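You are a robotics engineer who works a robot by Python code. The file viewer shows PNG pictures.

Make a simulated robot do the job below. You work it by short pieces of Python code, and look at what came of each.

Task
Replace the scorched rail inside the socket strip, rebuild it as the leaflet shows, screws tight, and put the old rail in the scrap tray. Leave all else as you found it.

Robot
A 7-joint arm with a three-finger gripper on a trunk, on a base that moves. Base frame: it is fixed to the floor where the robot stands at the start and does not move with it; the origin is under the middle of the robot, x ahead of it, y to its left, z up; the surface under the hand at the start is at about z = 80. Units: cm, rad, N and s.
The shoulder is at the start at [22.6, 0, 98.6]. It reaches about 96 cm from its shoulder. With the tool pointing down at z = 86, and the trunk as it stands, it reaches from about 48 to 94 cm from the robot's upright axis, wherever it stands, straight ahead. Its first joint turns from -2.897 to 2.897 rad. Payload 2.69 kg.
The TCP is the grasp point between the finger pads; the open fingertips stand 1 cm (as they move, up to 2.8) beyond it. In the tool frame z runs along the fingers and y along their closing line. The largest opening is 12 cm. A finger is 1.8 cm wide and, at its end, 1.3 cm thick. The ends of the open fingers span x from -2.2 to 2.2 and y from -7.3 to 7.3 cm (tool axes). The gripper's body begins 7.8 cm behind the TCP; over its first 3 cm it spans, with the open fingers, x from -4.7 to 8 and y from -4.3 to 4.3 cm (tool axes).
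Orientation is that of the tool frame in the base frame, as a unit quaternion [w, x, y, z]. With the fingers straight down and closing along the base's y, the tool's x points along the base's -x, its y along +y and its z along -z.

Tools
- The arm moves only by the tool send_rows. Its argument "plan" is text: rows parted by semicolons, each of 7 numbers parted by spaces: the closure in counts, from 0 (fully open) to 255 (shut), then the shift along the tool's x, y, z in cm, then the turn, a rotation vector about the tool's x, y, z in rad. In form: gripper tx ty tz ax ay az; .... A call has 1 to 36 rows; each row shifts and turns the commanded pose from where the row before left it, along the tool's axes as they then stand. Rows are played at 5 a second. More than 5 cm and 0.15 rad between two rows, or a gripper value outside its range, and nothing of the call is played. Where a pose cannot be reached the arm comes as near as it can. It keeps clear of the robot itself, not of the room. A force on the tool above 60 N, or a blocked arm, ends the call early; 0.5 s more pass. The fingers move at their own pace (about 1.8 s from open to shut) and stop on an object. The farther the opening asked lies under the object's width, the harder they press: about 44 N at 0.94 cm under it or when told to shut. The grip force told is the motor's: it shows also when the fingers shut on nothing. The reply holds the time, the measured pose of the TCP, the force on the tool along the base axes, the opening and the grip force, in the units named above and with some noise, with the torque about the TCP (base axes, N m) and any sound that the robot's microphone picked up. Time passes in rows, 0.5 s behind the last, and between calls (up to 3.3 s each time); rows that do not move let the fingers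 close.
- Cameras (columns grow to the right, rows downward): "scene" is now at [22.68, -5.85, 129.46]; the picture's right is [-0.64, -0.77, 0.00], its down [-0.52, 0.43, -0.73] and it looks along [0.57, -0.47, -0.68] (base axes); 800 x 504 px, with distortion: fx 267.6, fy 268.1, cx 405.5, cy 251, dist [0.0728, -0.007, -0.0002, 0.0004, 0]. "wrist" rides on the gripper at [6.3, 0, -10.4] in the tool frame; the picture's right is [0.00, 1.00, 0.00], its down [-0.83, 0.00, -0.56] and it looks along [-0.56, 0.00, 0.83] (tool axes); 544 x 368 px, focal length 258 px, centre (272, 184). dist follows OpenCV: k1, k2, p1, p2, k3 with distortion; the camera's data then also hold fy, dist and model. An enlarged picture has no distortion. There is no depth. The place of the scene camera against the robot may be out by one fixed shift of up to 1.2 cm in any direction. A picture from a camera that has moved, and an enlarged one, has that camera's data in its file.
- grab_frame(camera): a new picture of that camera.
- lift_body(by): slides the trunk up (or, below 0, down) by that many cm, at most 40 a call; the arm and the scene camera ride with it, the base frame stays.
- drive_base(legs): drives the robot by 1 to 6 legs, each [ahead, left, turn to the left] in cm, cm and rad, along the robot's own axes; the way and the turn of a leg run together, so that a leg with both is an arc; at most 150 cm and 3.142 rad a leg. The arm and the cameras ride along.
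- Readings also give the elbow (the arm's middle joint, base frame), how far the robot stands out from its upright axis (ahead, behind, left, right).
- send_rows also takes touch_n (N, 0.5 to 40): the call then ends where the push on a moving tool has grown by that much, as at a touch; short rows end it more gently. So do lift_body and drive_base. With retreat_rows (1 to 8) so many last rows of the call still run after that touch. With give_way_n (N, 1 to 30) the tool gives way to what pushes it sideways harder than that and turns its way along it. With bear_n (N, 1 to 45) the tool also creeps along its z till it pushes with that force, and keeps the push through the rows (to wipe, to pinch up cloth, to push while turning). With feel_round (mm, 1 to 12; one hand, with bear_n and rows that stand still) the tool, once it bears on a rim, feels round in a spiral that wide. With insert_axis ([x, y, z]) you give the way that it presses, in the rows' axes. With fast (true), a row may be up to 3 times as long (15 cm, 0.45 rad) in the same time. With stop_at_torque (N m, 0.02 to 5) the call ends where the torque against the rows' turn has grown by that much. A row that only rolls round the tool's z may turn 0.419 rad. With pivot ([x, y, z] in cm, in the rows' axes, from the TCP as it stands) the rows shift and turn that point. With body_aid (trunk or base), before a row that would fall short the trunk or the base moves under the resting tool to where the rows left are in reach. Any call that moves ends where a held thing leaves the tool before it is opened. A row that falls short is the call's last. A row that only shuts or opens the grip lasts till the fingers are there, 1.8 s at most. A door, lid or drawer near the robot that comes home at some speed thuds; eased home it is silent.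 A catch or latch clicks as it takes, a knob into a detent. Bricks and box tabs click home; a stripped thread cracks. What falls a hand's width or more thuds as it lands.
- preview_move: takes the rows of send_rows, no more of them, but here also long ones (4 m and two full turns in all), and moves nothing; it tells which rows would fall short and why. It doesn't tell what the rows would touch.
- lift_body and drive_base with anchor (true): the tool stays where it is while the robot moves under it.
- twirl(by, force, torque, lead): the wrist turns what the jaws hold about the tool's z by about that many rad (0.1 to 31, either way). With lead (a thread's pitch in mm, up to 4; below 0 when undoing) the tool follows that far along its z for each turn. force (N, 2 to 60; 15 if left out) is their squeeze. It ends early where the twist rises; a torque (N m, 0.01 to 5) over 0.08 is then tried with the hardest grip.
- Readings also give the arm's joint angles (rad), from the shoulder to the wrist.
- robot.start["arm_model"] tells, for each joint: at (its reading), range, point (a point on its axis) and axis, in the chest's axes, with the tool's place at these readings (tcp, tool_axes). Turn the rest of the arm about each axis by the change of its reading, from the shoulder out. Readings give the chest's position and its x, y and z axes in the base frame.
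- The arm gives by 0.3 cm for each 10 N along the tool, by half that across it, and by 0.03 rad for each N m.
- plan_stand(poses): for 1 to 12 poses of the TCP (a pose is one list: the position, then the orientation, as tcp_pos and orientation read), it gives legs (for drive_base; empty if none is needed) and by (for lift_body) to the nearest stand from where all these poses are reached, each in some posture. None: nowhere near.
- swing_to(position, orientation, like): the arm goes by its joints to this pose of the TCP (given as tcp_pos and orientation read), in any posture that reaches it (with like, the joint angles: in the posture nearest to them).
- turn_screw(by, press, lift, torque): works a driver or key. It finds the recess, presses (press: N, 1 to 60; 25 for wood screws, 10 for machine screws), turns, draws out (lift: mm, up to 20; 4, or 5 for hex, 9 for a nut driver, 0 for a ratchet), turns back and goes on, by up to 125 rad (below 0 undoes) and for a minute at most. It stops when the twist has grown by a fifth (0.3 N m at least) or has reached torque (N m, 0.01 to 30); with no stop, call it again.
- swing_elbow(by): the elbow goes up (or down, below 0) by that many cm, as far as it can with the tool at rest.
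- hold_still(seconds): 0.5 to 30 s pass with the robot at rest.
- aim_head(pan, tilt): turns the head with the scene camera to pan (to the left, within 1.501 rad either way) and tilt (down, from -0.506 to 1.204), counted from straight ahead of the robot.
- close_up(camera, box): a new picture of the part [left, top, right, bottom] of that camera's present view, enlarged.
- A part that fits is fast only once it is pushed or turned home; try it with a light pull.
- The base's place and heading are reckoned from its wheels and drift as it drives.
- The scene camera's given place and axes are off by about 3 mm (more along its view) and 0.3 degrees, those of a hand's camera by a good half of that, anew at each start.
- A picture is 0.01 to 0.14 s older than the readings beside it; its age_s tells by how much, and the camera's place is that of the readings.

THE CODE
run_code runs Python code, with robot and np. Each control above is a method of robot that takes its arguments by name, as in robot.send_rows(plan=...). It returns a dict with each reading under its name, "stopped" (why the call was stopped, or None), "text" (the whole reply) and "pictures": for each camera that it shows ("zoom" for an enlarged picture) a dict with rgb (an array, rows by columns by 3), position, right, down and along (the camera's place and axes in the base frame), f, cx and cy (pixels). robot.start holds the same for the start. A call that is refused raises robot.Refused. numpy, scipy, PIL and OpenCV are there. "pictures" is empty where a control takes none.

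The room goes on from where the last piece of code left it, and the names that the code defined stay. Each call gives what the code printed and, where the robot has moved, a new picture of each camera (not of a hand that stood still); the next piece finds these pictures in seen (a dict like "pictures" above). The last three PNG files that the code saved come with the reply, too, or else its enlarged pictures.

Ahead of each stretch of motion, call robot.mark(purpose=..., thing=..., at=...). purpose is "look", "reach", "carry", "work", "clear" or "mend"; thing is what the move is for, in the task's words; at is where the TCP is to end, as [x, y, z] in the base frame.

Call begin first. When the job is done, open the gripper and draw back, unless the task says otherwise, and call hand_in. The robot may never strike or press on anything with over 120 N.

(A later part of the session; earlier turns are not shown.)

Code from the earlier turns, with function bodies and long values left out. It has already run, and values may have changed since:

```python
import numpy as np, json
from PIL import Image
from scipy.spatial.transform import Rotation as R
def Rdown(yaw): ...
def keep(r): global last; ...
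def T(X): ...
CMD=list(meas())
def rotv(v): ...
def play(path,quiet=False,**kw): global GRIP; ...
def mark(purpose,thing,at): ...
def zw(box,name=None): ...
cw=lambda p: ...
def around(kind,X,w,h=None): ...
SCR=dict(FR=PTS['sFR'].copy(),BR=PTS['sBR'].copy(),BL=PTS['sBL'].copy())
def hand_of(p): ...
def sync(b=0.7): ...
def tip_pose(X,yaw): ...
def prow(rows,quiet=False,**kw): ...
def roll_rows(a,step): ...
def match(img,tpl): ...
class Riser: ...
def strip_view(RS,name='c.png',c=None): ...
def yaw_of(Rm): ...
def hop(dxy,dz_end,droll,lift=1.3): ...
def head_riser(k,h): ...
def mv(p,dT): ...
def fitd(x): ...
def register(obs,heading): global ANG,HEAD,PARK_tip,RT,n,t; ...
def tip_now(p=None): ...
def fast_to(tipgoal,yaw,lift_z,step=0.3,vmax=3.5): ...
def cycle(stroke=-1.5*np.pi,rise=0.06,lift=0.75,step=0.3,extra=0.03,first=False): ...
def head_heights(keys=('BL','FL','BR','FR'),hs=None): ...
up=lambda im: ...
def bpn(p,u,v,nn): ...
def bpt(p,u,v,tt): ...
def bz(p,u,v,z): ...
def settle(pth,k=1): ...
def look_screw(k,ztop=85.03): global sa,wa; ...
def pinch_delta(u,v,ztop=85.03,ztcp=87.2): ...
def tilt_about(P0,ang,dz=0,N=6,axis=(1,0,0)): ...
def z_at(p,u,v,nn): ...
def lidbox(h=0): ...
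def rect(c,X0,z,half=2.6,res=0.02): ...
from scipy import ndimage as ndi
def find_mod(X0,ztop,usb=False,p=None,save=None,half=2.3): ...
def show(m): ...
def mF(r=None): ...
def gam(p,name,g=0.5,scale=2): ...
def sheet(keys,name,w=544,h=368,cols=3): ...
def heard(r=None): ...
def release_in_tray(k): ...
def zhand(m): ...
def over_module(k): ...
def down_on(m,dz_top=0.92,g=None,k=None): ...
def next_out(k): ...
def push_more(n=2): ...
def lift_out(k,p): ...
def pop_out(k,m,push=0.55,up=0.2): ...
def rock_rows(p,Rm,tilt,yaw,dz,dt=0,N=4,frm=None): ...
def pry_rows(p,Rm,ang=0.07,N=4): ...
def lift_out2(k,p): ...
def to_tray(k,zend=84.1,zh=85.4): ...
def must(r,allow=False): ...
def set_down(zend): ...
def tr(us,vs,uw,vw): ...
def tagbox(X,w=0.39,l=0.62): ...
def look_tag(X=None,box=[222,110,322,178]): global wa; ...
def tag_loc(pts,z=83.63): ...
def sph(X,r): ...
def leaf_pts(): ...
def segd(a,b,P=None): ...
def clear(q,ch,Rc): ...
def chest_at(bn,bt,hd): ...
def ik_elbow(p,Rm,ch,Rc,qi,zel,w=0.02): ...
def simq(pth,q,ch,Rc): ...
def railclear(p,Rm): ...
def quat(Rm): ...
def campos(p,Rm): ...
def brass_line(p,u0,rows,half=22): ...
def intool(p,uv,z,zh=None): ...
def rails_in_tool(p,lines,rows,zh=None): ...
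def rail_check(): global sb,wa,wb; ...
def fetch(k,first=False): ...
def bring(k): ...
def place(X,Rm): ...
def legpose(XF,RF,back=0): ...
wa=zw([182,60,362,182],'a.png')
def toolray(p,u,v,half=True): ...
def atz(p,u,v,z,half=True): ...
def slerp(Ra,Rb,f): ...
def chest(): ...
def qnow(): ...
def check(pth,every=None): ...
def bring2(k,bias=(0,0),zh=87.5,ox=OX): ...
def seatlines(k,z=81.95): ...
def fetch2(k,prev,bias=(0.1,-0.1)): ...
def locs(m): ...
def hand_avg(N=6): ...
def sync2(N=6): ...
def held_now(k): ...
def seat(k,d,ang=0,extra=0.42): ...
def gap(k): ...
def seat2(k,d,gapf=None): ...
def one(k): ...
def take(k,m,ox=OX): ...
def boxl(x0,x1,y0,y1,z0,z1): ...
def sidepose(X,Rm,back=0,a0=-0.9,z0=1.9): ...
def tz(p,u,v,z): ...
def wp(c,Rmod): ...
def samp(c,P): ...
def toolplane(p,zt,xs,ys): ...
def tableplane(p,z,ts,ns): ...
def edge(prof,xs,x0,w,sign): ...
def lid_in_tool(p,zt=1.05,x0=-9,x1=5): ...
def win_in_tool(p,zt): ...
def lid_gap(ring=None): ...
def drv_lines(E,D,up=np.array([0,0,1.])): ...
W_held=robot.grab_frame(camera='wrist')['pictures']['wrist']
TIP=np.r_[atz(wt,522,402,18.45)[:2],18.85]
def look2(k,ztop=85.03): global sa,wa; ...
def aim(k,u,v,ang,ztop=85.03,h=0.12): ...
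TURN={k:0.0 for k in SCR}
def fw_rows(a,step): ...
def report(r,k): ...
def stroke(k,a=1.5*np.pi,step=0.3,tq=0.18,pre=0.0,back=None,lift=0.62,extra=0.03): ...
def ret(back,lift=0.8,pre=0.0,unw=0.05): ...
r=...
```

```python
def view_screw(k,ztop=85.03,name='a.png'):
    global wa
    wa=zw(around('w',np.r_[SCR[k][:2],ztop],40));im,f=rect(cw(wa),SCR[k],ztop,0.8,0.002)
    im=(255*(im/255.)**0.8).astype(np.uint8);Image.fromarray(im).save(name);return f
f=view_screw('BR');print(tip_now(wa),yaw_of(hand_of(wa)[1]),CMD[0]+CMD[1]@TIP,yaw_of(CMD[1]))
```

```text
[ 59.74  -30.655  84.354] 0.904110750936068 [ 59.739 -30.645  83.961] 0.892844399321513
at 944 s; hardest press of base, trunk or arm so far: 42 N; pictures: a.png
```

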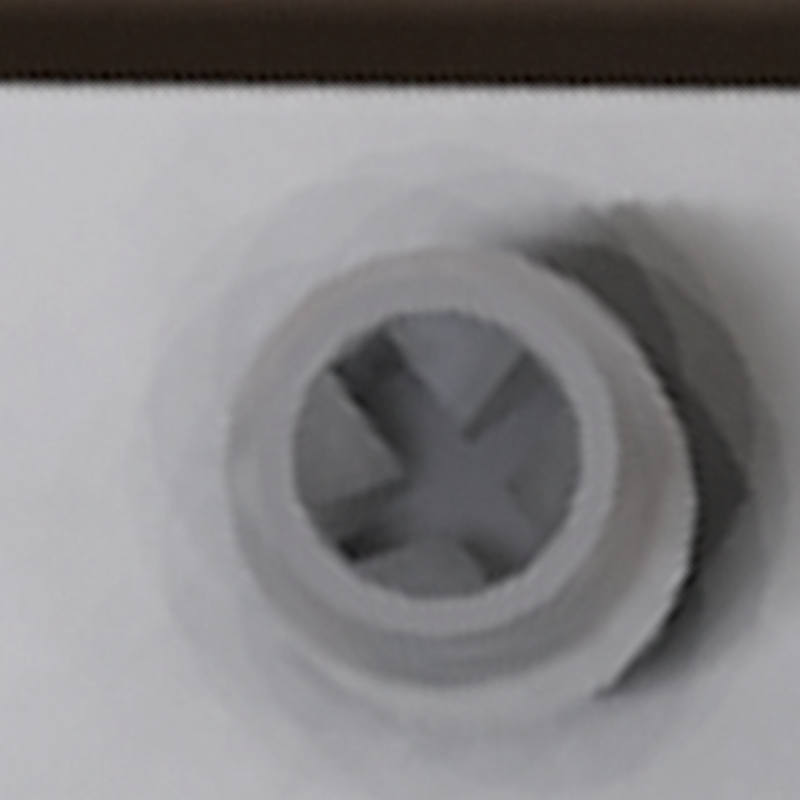

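```python
def ynorm(Rm):
    y=yaw_of(Rm);return y+2*np.pi if y<-1.5 else y
def hop_to(k,X,yaw,zl=85.75,zend=85.35,vmax=3.3):
    mark('work',{'FR':'front right','BR':'back right','BL':'back left','FL':'front left'}[k]+' screw',np.r_[X[:2],103.3])
    t0=CMD[0]+CMD[1]@TIP;R0=CMD[1]@rotv([0,0,-0.05]);y0=ynorm(R0)
    out=[(t0+[0,0,0.4],R0),(np.r_[t0[:2],85.0],R0),(np.r_[t0[:2],zl-0.1],R0)]
    tilt=R.from_matrix(Rdown(y0)@R0.T).as_rotvec();g=np.r_[X[:2],zl]
    N=int(max(np.ceil(abs(yaw-y0)/0.4),np.ceil(np.linalg.norm(g[:2]-t0[:2])/vmax),3))+1;w=np.ones(N);w[0]=w[-1]=0.5;s=np.cumsum(w)/w.sum()
    for f in s:
        p=t0+(g-t0)*f;p[2]=zl;out.append((p,rotv([0,0,(yaw-y0)*f])@rotv(tilt*f)@R0))
    out+=[(np.r_[X[:2],(zl+zend)/2],out[-1][1]),(np.r_[X[:2],zend],out[-1][1])]
    return [(p-Rm@TIP,Rm,255) for p,Rm in out]
X=f(438,456);print(X)
pth=hop_to('BR',X,3.79)
try:
    r=must(play(pth))
except robot.Refused as e:
    print('refused',e)
look2('BR')
```

```text
[ 63.525 -30.654  85.03 ]
refused row 4 steps farther than a row can; nothing moved
  tip-screw [-3.9  -0.08 -0.68] yaw 0.904
at 944 s; hardest press of base, trunk or arm so far: 42 N; pictures: scene, wrist, a.png, b.png
```

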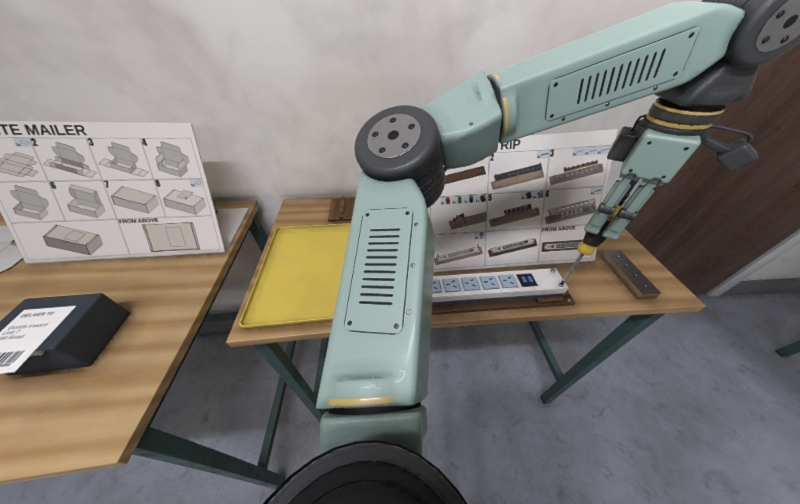

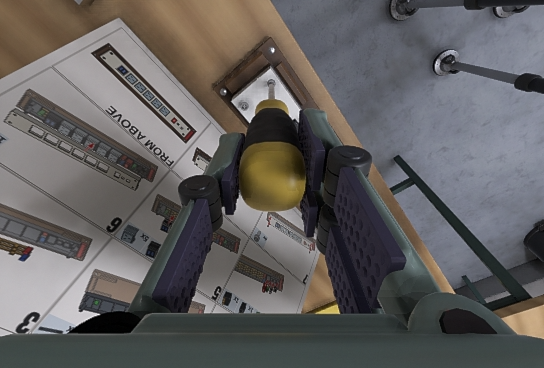

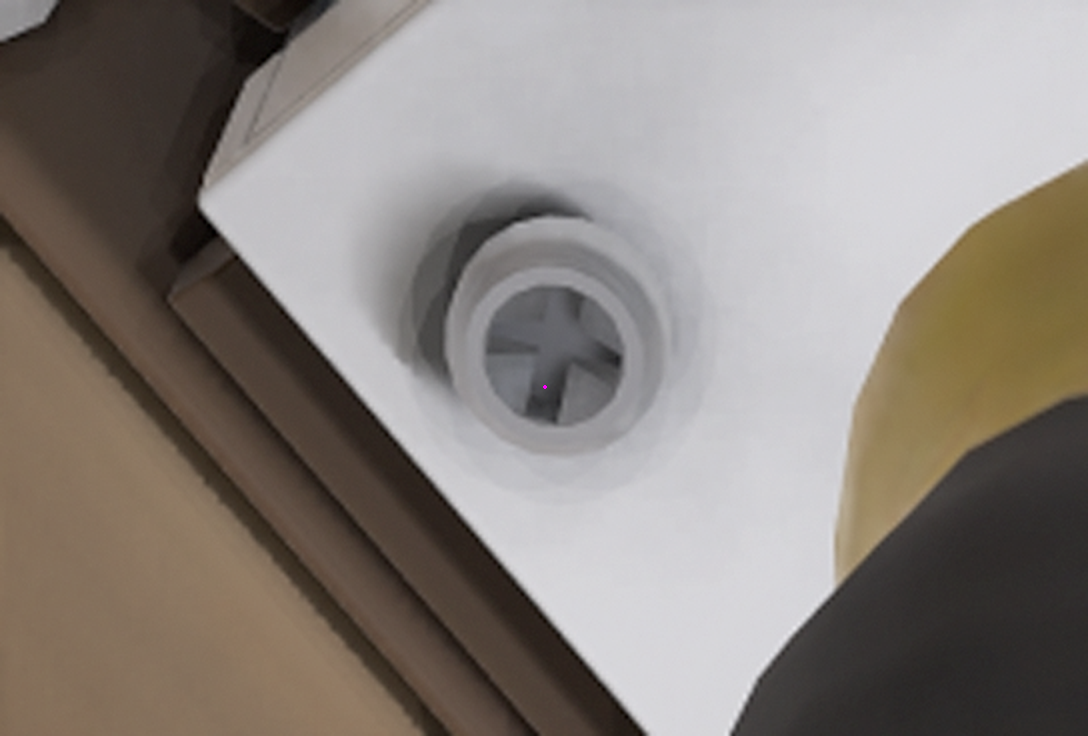

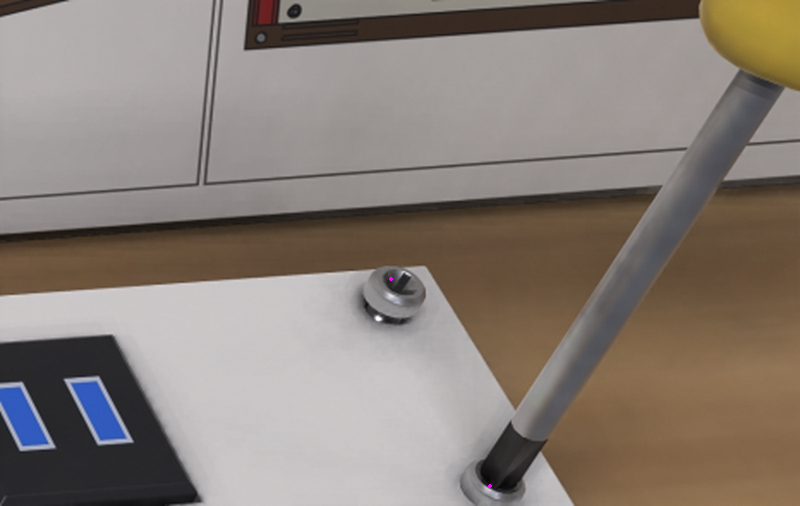

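```python
def corners(pth): return pth[:3]+[pth[2]]+pth[3:-2]+[pth[-3]]+pth[-2:]
r=must(play(corners(pth),fast=True))
look2('BR')
```

```text
t=947.8 tcp [ 63.63 -30.45 104.31] cmd [ 63.57 -30.59 104.2 ] rot err [-0.004 -0.    -0.005] F [-0.  -0.2 -1.9] M [-0.02 -0.01 -0.01] w 2.91 gf 43.7 stop None
   q [0.241, 2.072, 1.492, 1.328, 1.098, 1.751, -2.068] elbow [ 55.   4. 120.] trunk [-60.0, 1.3]
   >> joints allow a turn about the tool's z of: [5.061, -0.873] | hardest press of base, trunk or arm so far: 42 N
  tip-screw [-0.29  0.09  0.41] yaw -2.496
at 948 s; hardest press of base, trunk or arm so far: 42 N; pictures: scene, wrist, a.png, b.png
```

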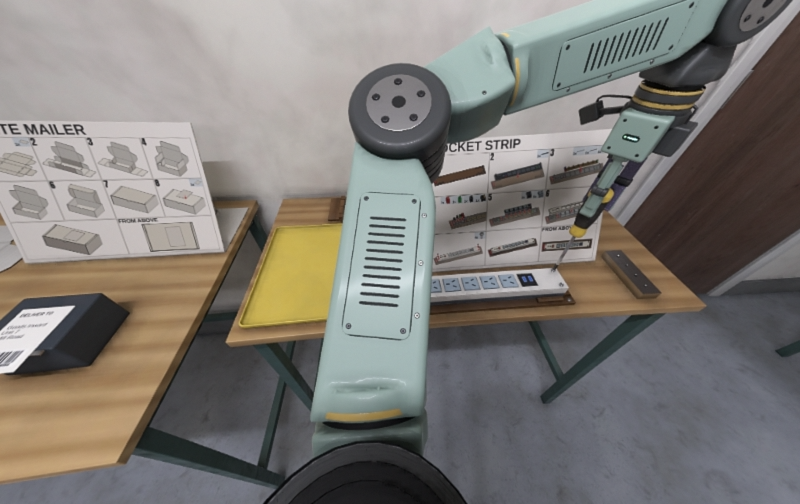

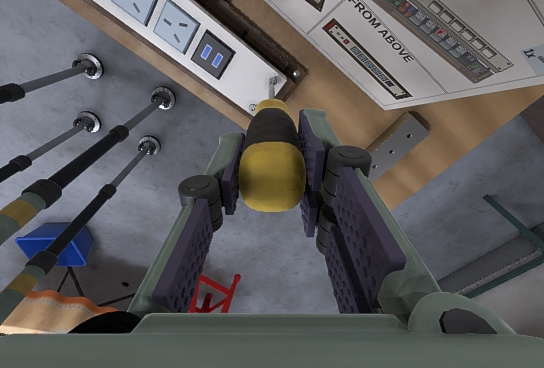

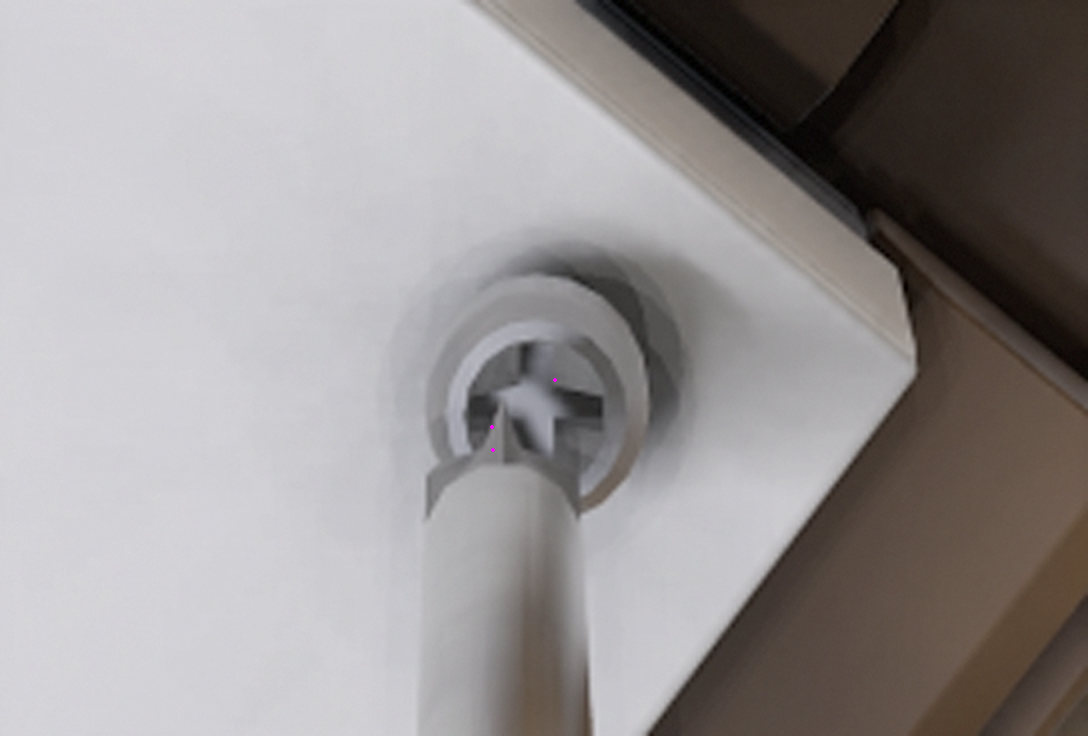

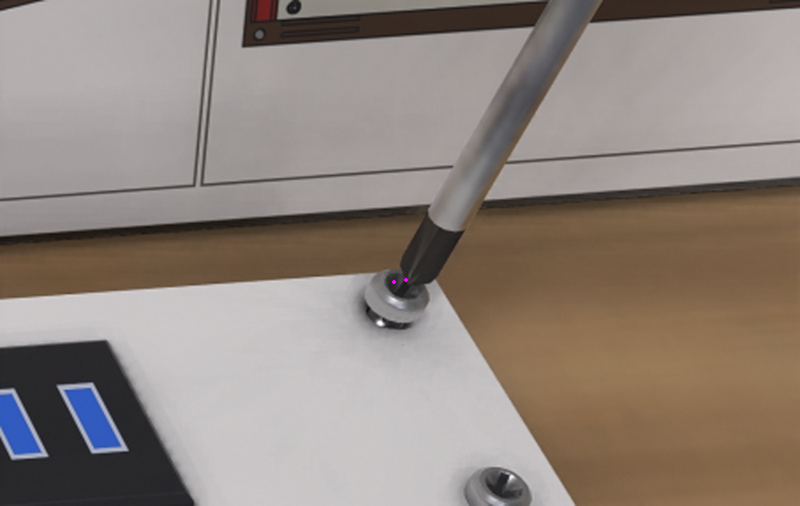

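```python
TIP=np.r_[atz(wa,503,487,18.45)[:2],18.85];print(TIP)
def engage(k,u,v,ang=0.0,ztop=85.03):
    X=tz(wa,u,v,ztop);tp=tip_now(wa);d=X-tp;print('  delta',d.round(2))
    t0=CMD[0]+CMD[1]@TIP;Rm=CMD[1]@rotv([0,0,ang])
    zs_=[d[2]*0.25,d[2]+0.12,d[2]-0.05,d[2]-0.22,d[2]-0.38,d[2]-0.52]
    pth=[(t0+[d[0],d[1],z]-Rm@TIP,Rm,255) for z in zs_]
    r=play(pth,touch_n=11,quiet=True);report(r,k);return r
r=engage('BR',535,410)
look2('BR')
```

```text
[-0.127  0.068 18.85 ]
  delta [ 0.17 -0.03 -0.41]
t=949.5 turned 0.0 tip [ 63.56 -30.68  84.79] F [0.8 0.4 6.6] M [0.1  0.05 0.01] q [0.241, 2.063] [1.74, -2.068] w 2.91 slip [-0.2  0. ]  []
  tip-screw [-0.08 -0.1  -0.24] yaw -2.499
at 949 s; hardest press of base, trunk or arm so far: 42 N; pictures: scene, wrist, a.png, b.png
```

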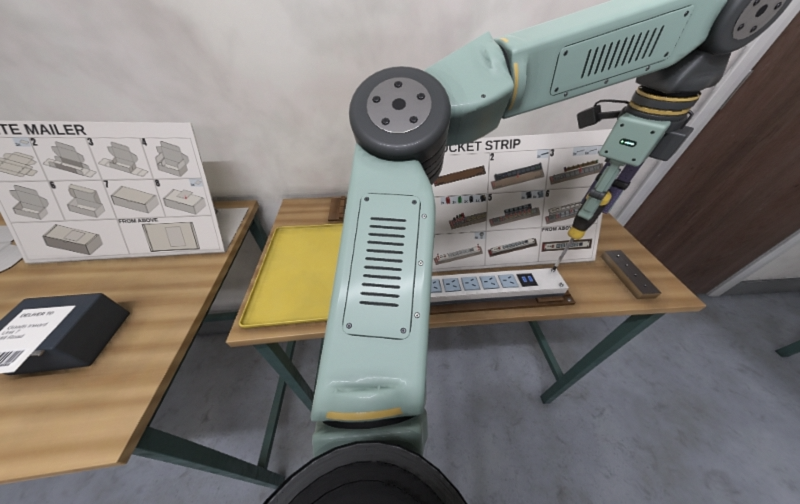

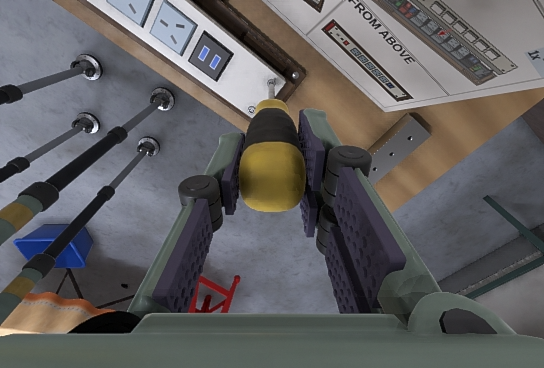

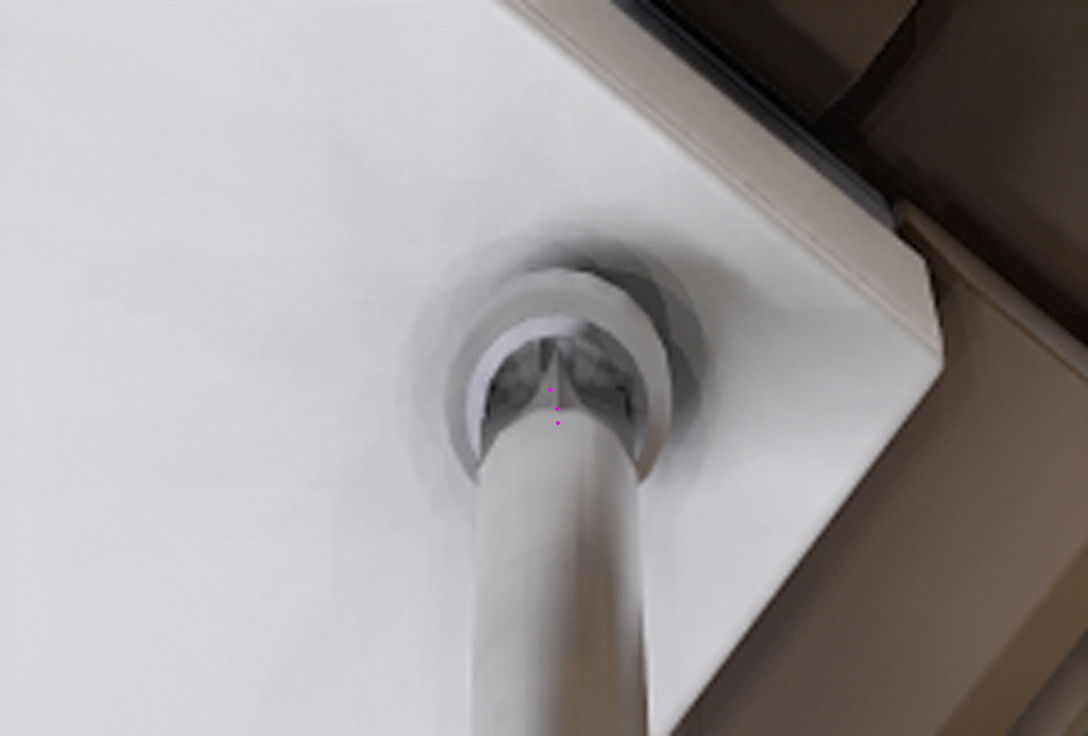

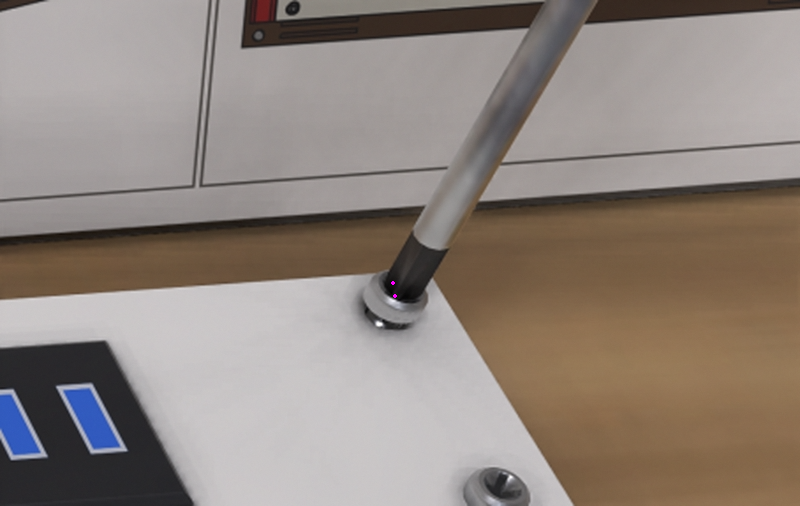

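```python
def run_down(k,N=7,first=True):
    for i in range(N):
        fz=T(last['wrist_force'])[2];want=7 if TURN[k]<27 else 9.5
        pre=float(np.clip((want-fz)*0.02,-0.06,0.12))
        if i==0 and first: r=stroke(k,tq=0.2)
        else: r=stroke(k,back=1.5*np.pi,lift=0.78,pre=pre,tq=0.2 if TURN[k]<27 else 0.36)
        if r['stopped'] or heard(r) or abs(r['gripper_width']-2.91)>0.06 or T(r['wrist_force'])[2]>14 or np.abs(T(r['torque'])[:2]).max()>0.45: print('  look');break
    return r
r=run_down('BR')
look2('BR',84.64);head_heights(('BR','FR'))
```

```text
t=953.6 turned 4.7 tip [ 63.49 -30.62  84.73] F [-0.2  0.4  3.5] M [ 0.34 -0.   -0.01] q [0.291, 1.883] [1.922, 2.578] w 2.91 slip [0.3 0.1]  []
t=960.8 turned 9.4 tip [ 63.58 -30.57  84.55] F [-0.4  1.5  7.2] M [ 0.22 -0.02  0.01] q [0.279, 1.871] [1.913, 2.569] w 2.91 slip [0.3 0.1]  []
t=967.9 turned 14.1 tip [ 63.57 -30.58  84.6 ] F [0.3 1.  4.5] M [ 0.26 -0.05  0.01] q [0.286, 1.887] [1.918, 2.571] w 2.91 slip [ 0.2 -0. ]  []
t=975.1 turned 18.8 tip [ 63.32 -30.48  84.5 ] F [0.3 1.6 5.1] M [ 0.28 -0.    0.04] q [0.288, 1.88] [1.922, 2.576] w 2.91 slip [ 0.1 -0.1]  []
t=982.5 turned 23.6 tip [ 63.53 -30.67  84.46] F [0.8 0.4 6.3] M [ 0.21 -0.02 -0.02] q [0.279, 1.871] [1.913, 2.567] w 2.91 slip [ 0.1 -0. ]  []
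t=989.8 turned 28.3 tip [ 63.43 -30.55  84.34] F [-0.9  2.1  3.4] M [ 0.14 -0.02  0.02] q [0.278, 1.88] [1.911, 2.571] w 2.91 slip [ 0.1 -0.1]  []
t=997.0 turned 33.0 tip [ 63.41 -30.61  84.37] F [1.3 0.4 4.1] M [ 0.25 -0.13  0.15] q [0.283, 1.881] [1.913, 2.562] w 2.91 slip [ 0.  -0.1]  []
  tip-screw [-0.23 -0.03 -0.27] yaw -0.915
at 997 s; hardest press of base, trunk or arm so far: 42 N; pictures: scene, wrist, a.png, b.png, c.png
```

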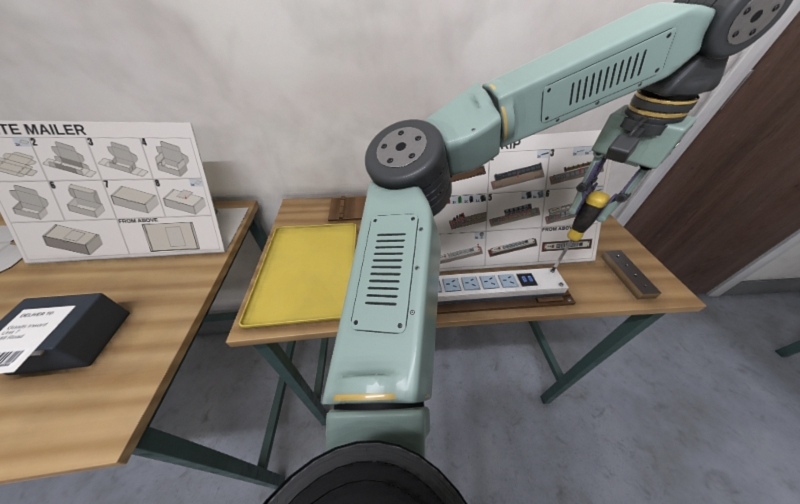

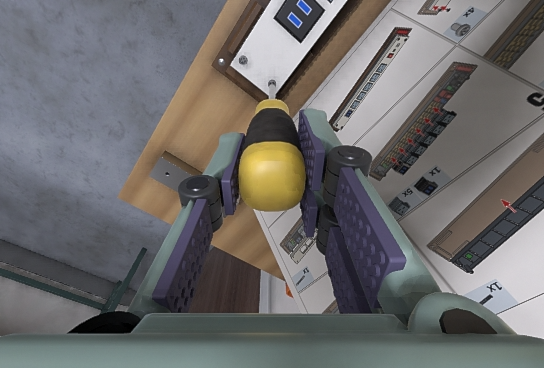

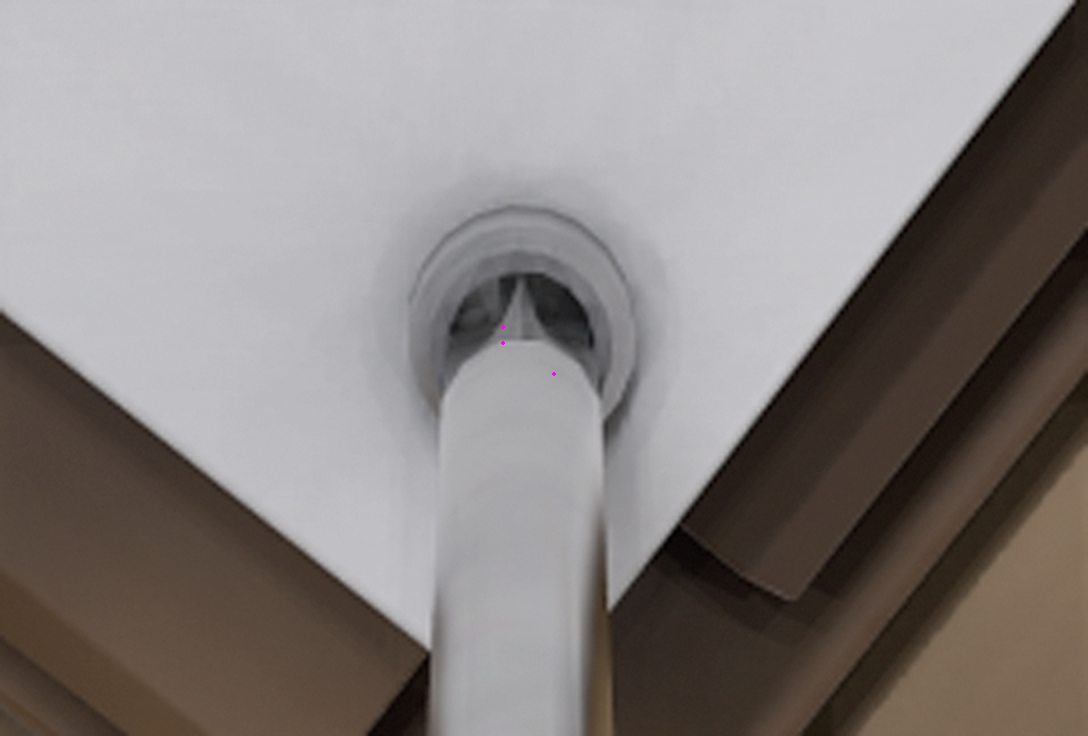

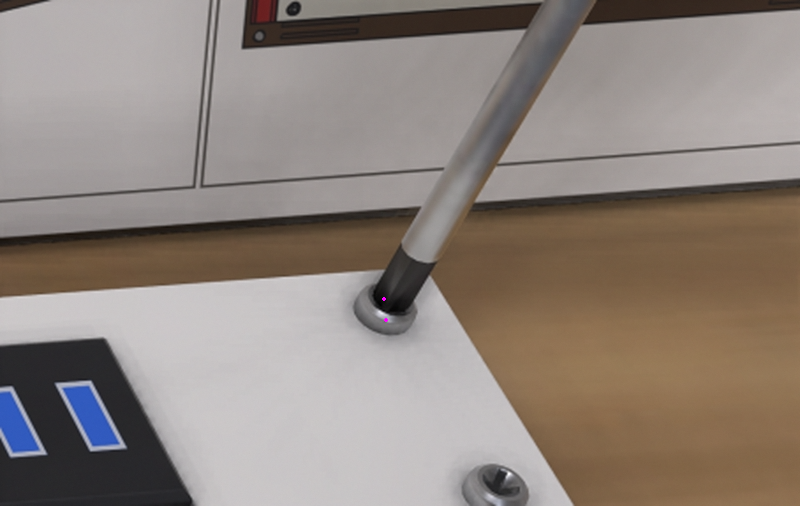

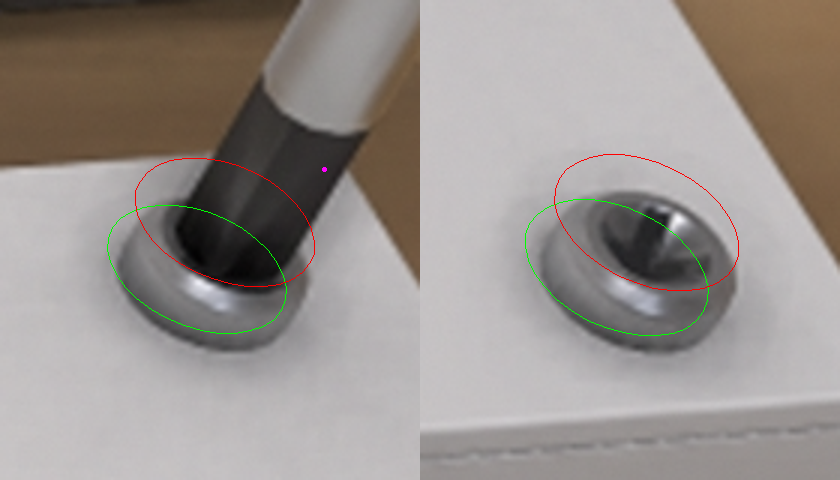

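```python
def tighten(k,tq=0.41):
    fz=T(last['wrist_force'])[2]
    r=ret(np.pi,0.8,float(np.clip((10-fz)*0.02,0,0.15)),unw=0.04);report(r,k)
    r=stroke(k,a=2.9,step=0.13,tq=tq);return r
r=tighten('BR')
look2('BR',84.64)
```

```text
t=999.7 turned 33.0 tip [ 63.65 -30.77  84.42] F [0.4 0.2 8.1] M [0.14 0.03 0.05] q [0.25, 2.03] [1.758, -0.559] w 2.91 slip [-0.9 -0.2]  []
t=1006.3 turned 35.0 tip [ 63.52 -30.66  84.37] F [0.1 0.1 0.3] M [0.02 0.02 0.  ] q [0.271, 1.894] [1.885, 1.372] w 2.91 slip [ 2.  -0.2] stopped in row 17: the torque grew by the amount asked; the commanded pose is now the measured one []
  tip-screw [-0.12 -0.08 -0.27] yaw 0.280
at 1006 s; hardest press of base, trunk or arm so far: 42 N; pictures: scene, wrist, a.png, b.png
```

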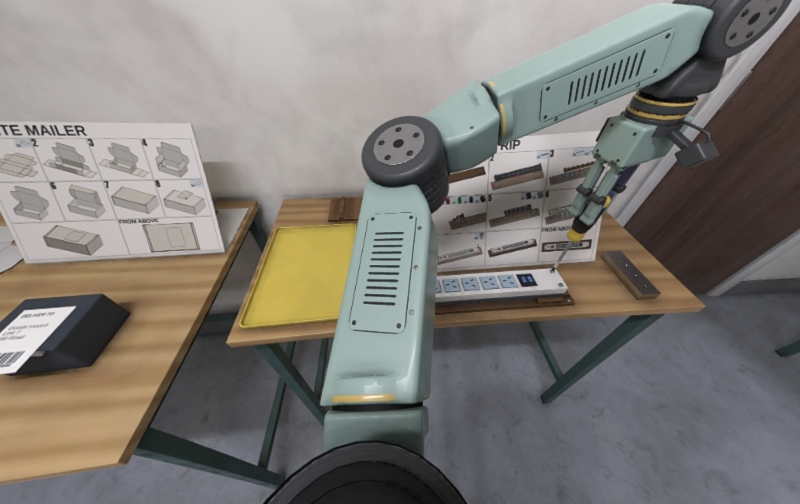

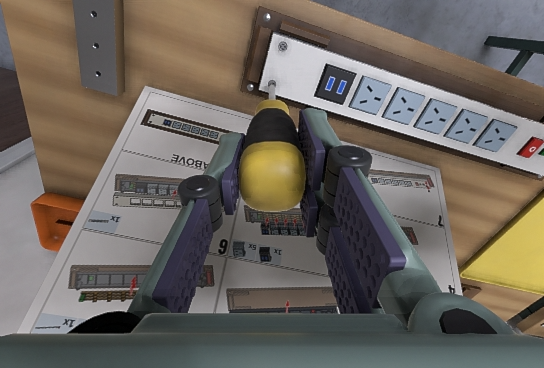

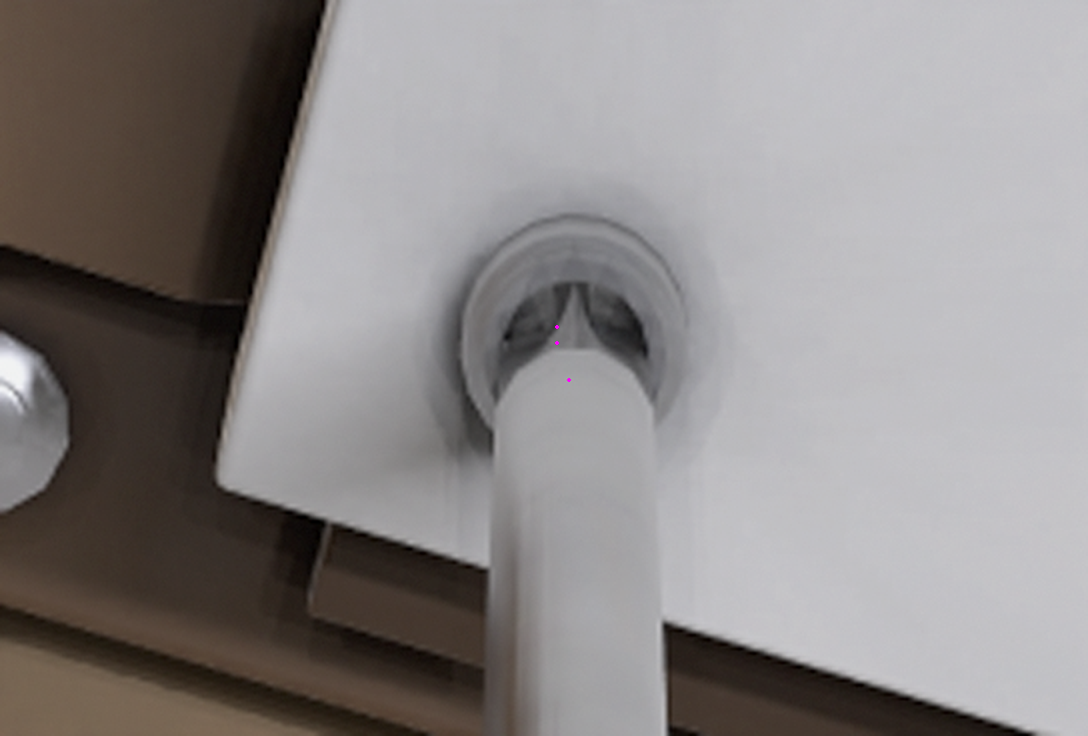

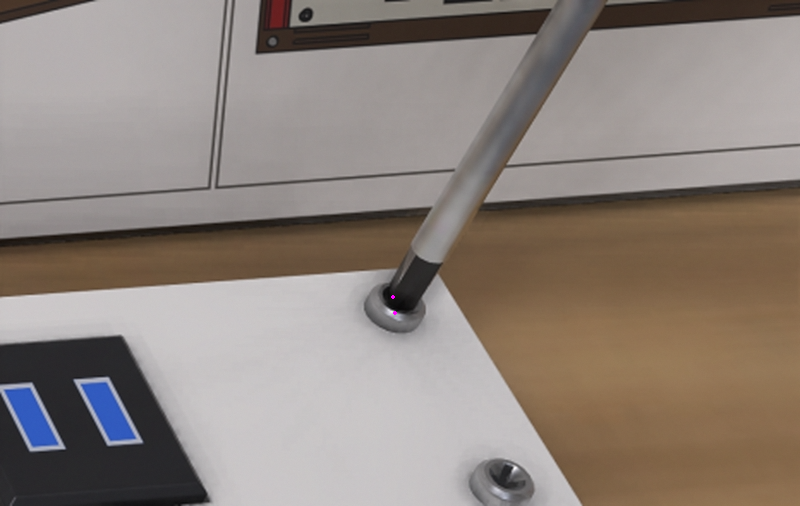

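```python
TIP=np.r_[atz(wa,574,372,18.45)[:2],18.85];print(TIP)
pth=corners(hop_to('BL',SCR['BL']+[-0.1,0,0],4.8,zl=86.3,zend=85.5,vmax=3.2));check(pth,4)
r=must(play(pth,fast=True))
look2('BL')
```

```text
[-0.206  0.133 18.85 ]
0 [0.27 1.9  1.31 1.34 1.29 1.89 1.32] [21.4 20.5 15.1 23.8] elbow [ 58.   3. 115.]
6 [0.04 1.98 1.29 1.53 1.16 1.84 0.48] [25.8 23.  15.8 21.3] elbow [ 57.  11. 117.]
13 [-0.69  2.17  1.25  1.87  0.9   1.65 -1.55] [44.7 25.4 15.9 14.9] elbow [ 45.  29. 124.]
20 [-0.99  2.17  1.23  1.93  0.9   1.63 -2.51] [45.2 27.5 19.1 26.4] elbow [ 38.  34. 124.]
  limit margin [ 1.87 -0.01  1.26  0.63  1.58  0.1   0.49]
t=1010.9 tcp [ 63.57   9.09 104.43] cmd [ 63.32   9.16 104.35] rot err [0.004 0.002 0.004] F [-0.5 -0.  -0.9] M [0.01 0.01 0.01] w 2.91 gf 43.1 stop None
   q [-0.922, 2.037, 1.171, 1.918, 0.99, 1.747, -2.595] elbow [ 40.  36. 120.] trunk [-60.1, 1.2]
   >> joints allow a turn about the tool's z of: [5.76, -0.349] | hardest press of base, trunk or arm so far: 42 N
  tip-screw [-0.13 -0.09  0.49] yaw -1.481
at 1011 s; hardest press of base, trunk or arm so far: 42 N; pictures: scene, wrist, a.png, b.png
```

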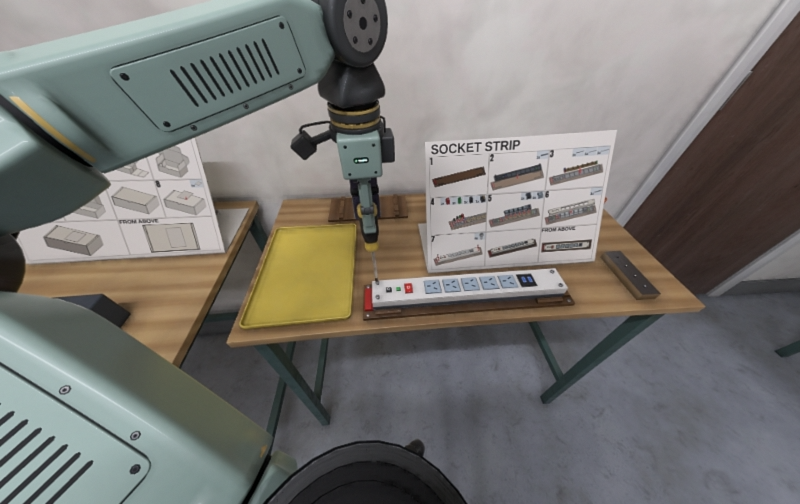

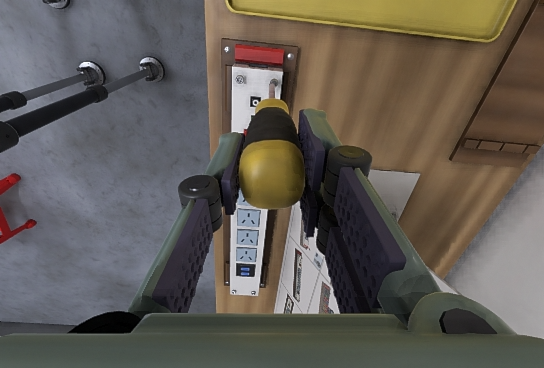

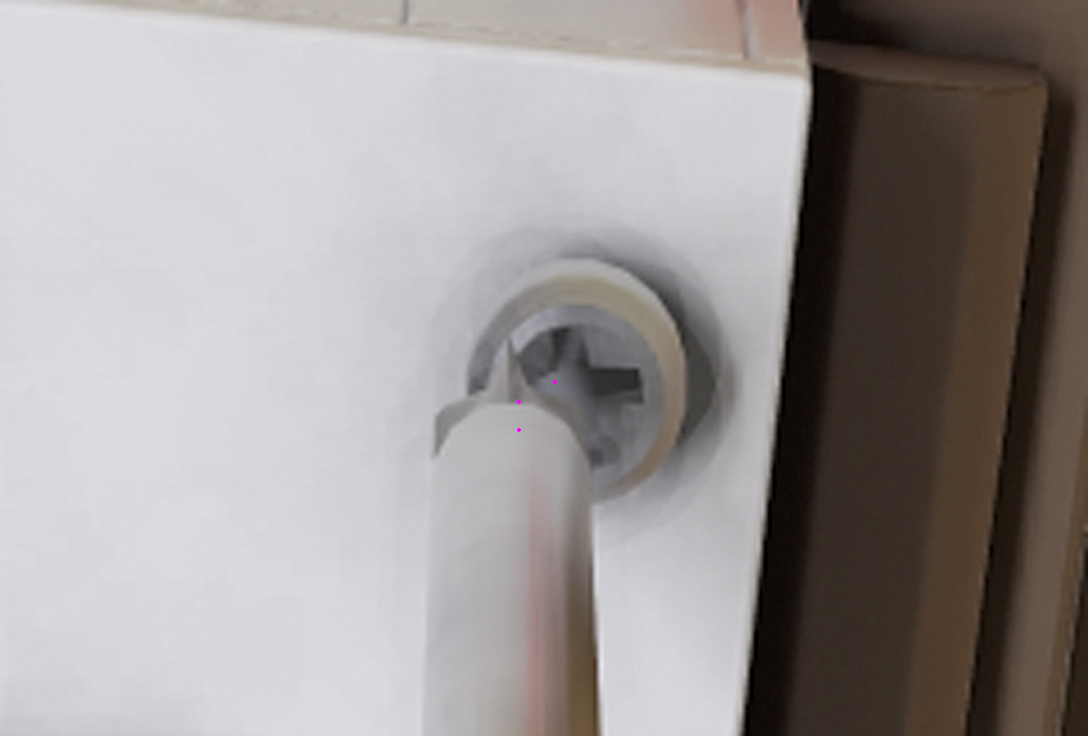

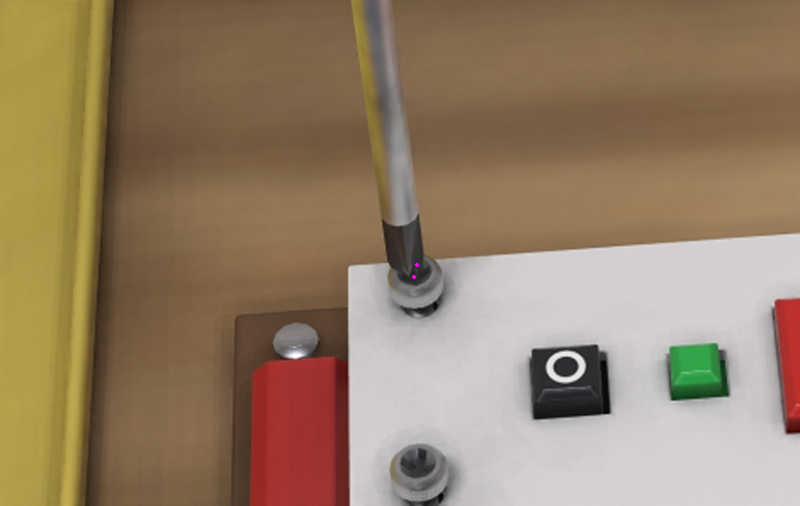

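```python
TIP=np.r_[atz(wa,510,421,18.45)[:2],18.85];print(TIP)
r=engage('BL',577,397,-0.02)
look2('BL')
```

```text
[-0.084  0.095 18.85 ]
  delta [ 0.28 -0.08 -0.49]
t=1012.8 turned 0.0 tip [63.71  9.02 84.84] F [ 0.3 -0.7  0.2] M [-0.03 -0.03  0.01] q [-0.92, 2.037] [1.731, -2.611] w 2.91 slip [-0.6 -1.8] stopped in row 6: the force on the tool changed by as much as was asked; the commanded pose now lies on the row's line, as far along as the tool got []
  tip-screw [ 0.14  0.05 -0.19] yaw -1.464
at 1013 s; hardest press of base, trunk or arm so far: 42 N; pictures: scene, wrist, a.png, b.png
```

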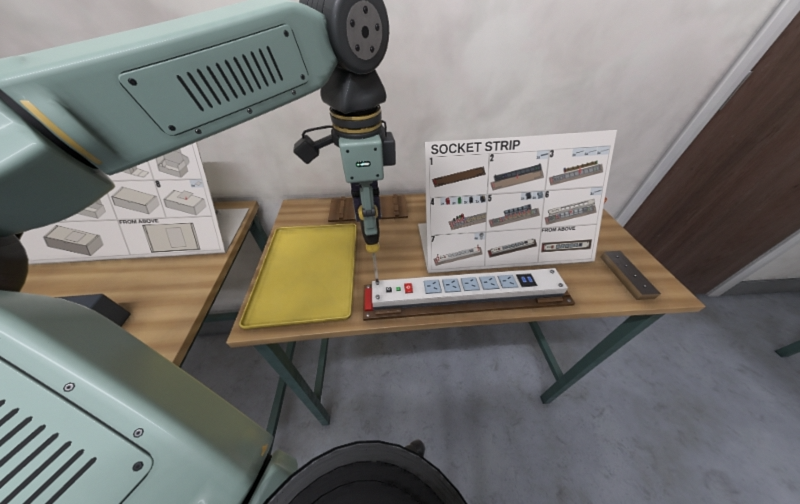

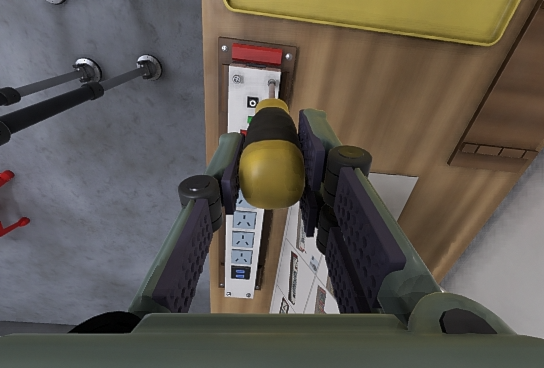

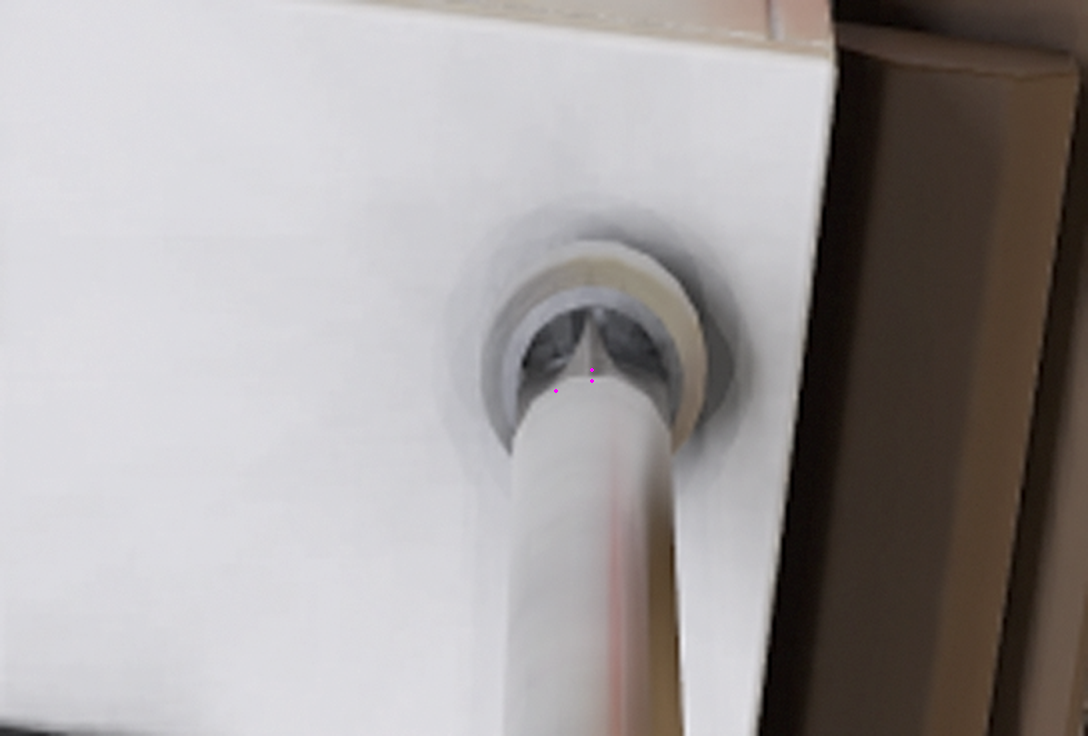

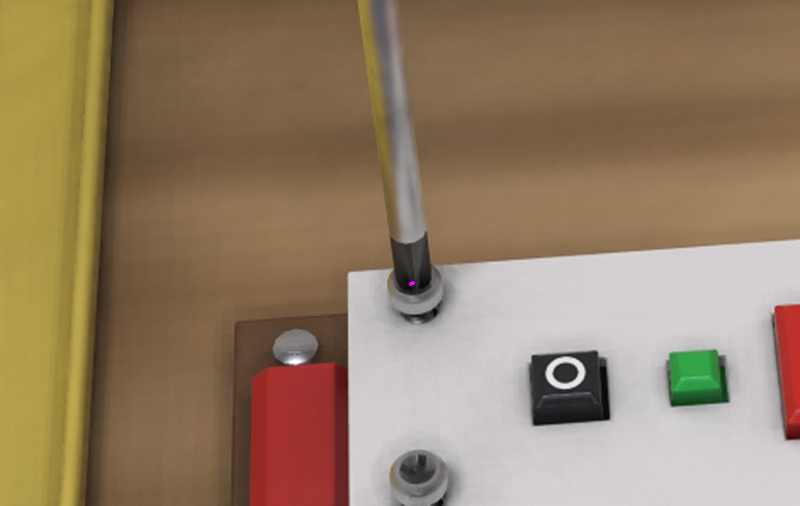

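```python
def handle_box(p):
    im=p['rgb'].astype(int);m=(im[...,0]-im[...,2]>45)&(im[...,1]-im[...,2]>35)&(im[...,1]>0.72*im[...,0])
    m[:,:225]=0;m[:,320:]=0;m[:90]=0;m[230:]=0
    lb,n_=ndi.label(ndi.binary_opening(m,iterations=1));out=[]
    for seed in((180,272),(104,272)):
        l=lb[seed]
        if l: rr,cc=np.nonzero(lb==l);out.append((rr.min(),rr.max(),cc.min(),cc.max()))
    return out
p=robot.grab_frame(camera='wrist')['pictures']['wrist']
print(handle_box(W_held),handle_box(p))
A=np.hstack([W_held['rgb'][70:250,200:345],p['rgb'][70:250,200:345]]);Image.fromarray(A).resize((290*4,180*4),Image.LANCZOS).save('a.png')
```

```text
[(np.int64(141), np.int64(208), np.int64(239), np.int64(302)), (np.int64(98), np.int64(113), np.int64(254), np.int64(286))] [(np.int64(140), np.int64(207), np.int64(239), np.int64(296)), (np.int64(98), np.int64(112), np.int64(256), np.int64(288))]
at 1013 s; hardest press of base, trunk or arm so far: 42 N; pictures: a.png
```

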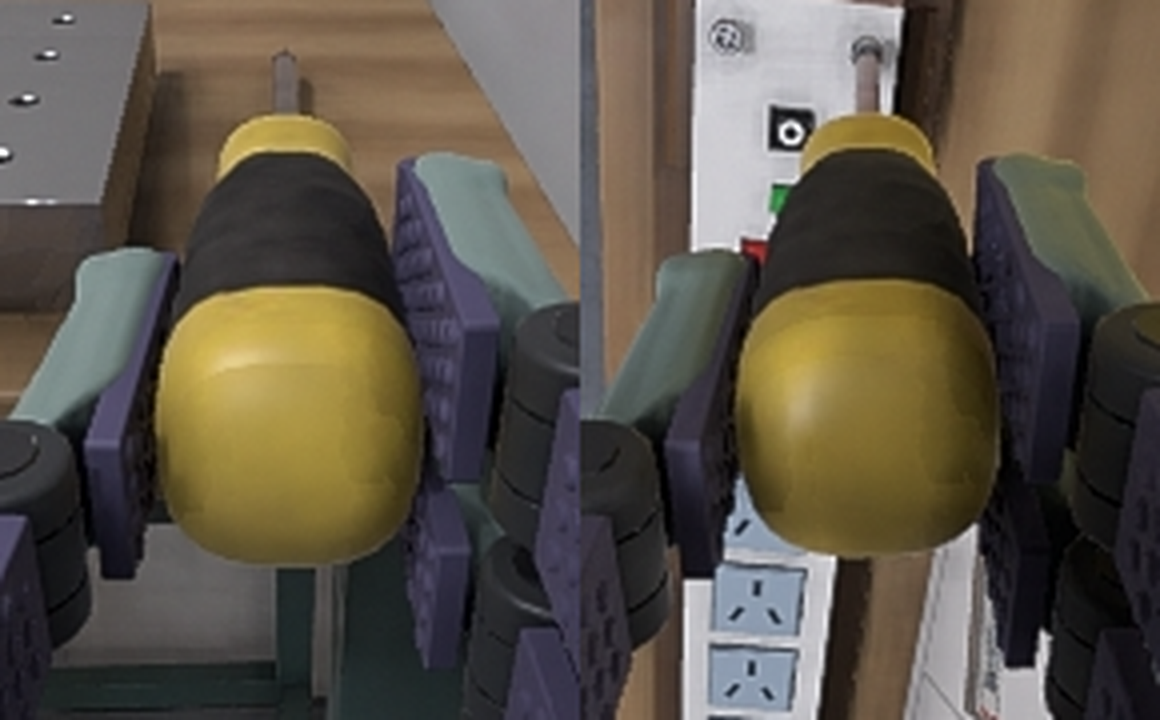

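```python
TIP=np.array([-0.117,0.095,19.0]);W_held0=W_held;W_held=p
sync2()
r=stroke('BL',pre=0.26,tq=0.2)
assert not r['stopped']
r=run_down('BL',6,first=False)
look2('BL',84.64);head_heights(('BL','FL'))
```

```text
sync [-0.34 -0.06 -0.14] [ 0.001 -0.001  0.   ]
t=1016.8 turned 4.7 tip [63.48  8.94 84.74] F [-0.2  1.4  5.8] M [0.11 0.03 0.  ] q [-0.857, 1.904] [1.85, 2.025] w 2.91 slip [12.7  7.2]  []
t=1024.2 turned 9.4 tip [63.56  8.88 84.65] F [-1.2  0.9  5.1] M [0.17 0.18 0.  ] q [-0.841, 1.895] [1.869, 2.012] w 2.91 slip [12.8  7.1]  []
t=1031.6 turned 14.1 tip [63.62  9.01 84.53] F [-1.3 -0.5  4.8] M [ 0.02 -0.04  0.02] q [-0.853, 1.895] [1.861, 2.021] w 2.91 slip [12.7  7.1]  []
t=1038.7 turned 18.8 tip [63.6   8.94 84.5 ] F [0.  0.7 2.6] M [0.11 0.07 0.01] q [-0.843, 1.876] [1.876, 2.007] w 2.91 slip [12.6  7.6]  []
t=1046.2 turned 23.6 tip [63.61  8.91 84.42] F [-0.3  0.8  5.6] M [0.24 0.16 0.01] q [-0.853, 1.915] [1.845, 2.023] w 2.91 slip [12.8  7.1]  []
t=1053.4 turned 28.3 tip [63.64  8.94 84.43] F [-0.2 -0.1  2.6] M [0.03 0.2  0.06] q [-0.85, 1.899] [1.857, 2.019] w 2.91 slip [12.7  7.3]  []
t=1060.7 turned 33.0 tip [63.52  8.97 84.41] F [-1.4  0.3  4.5] M [0.03 0.15 0.25] q [-0.841, 1.876] [1.874, 1.998] w 2.91 slip [12.8  7.5]  []
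  tip-screw [-0.05  0.01 -0.23] yaw 0.119
at 1061 s; hardest press of base, trunk or arm so far: 42 N; pictures: scene, wrist, a.png, b.png, c.png
```

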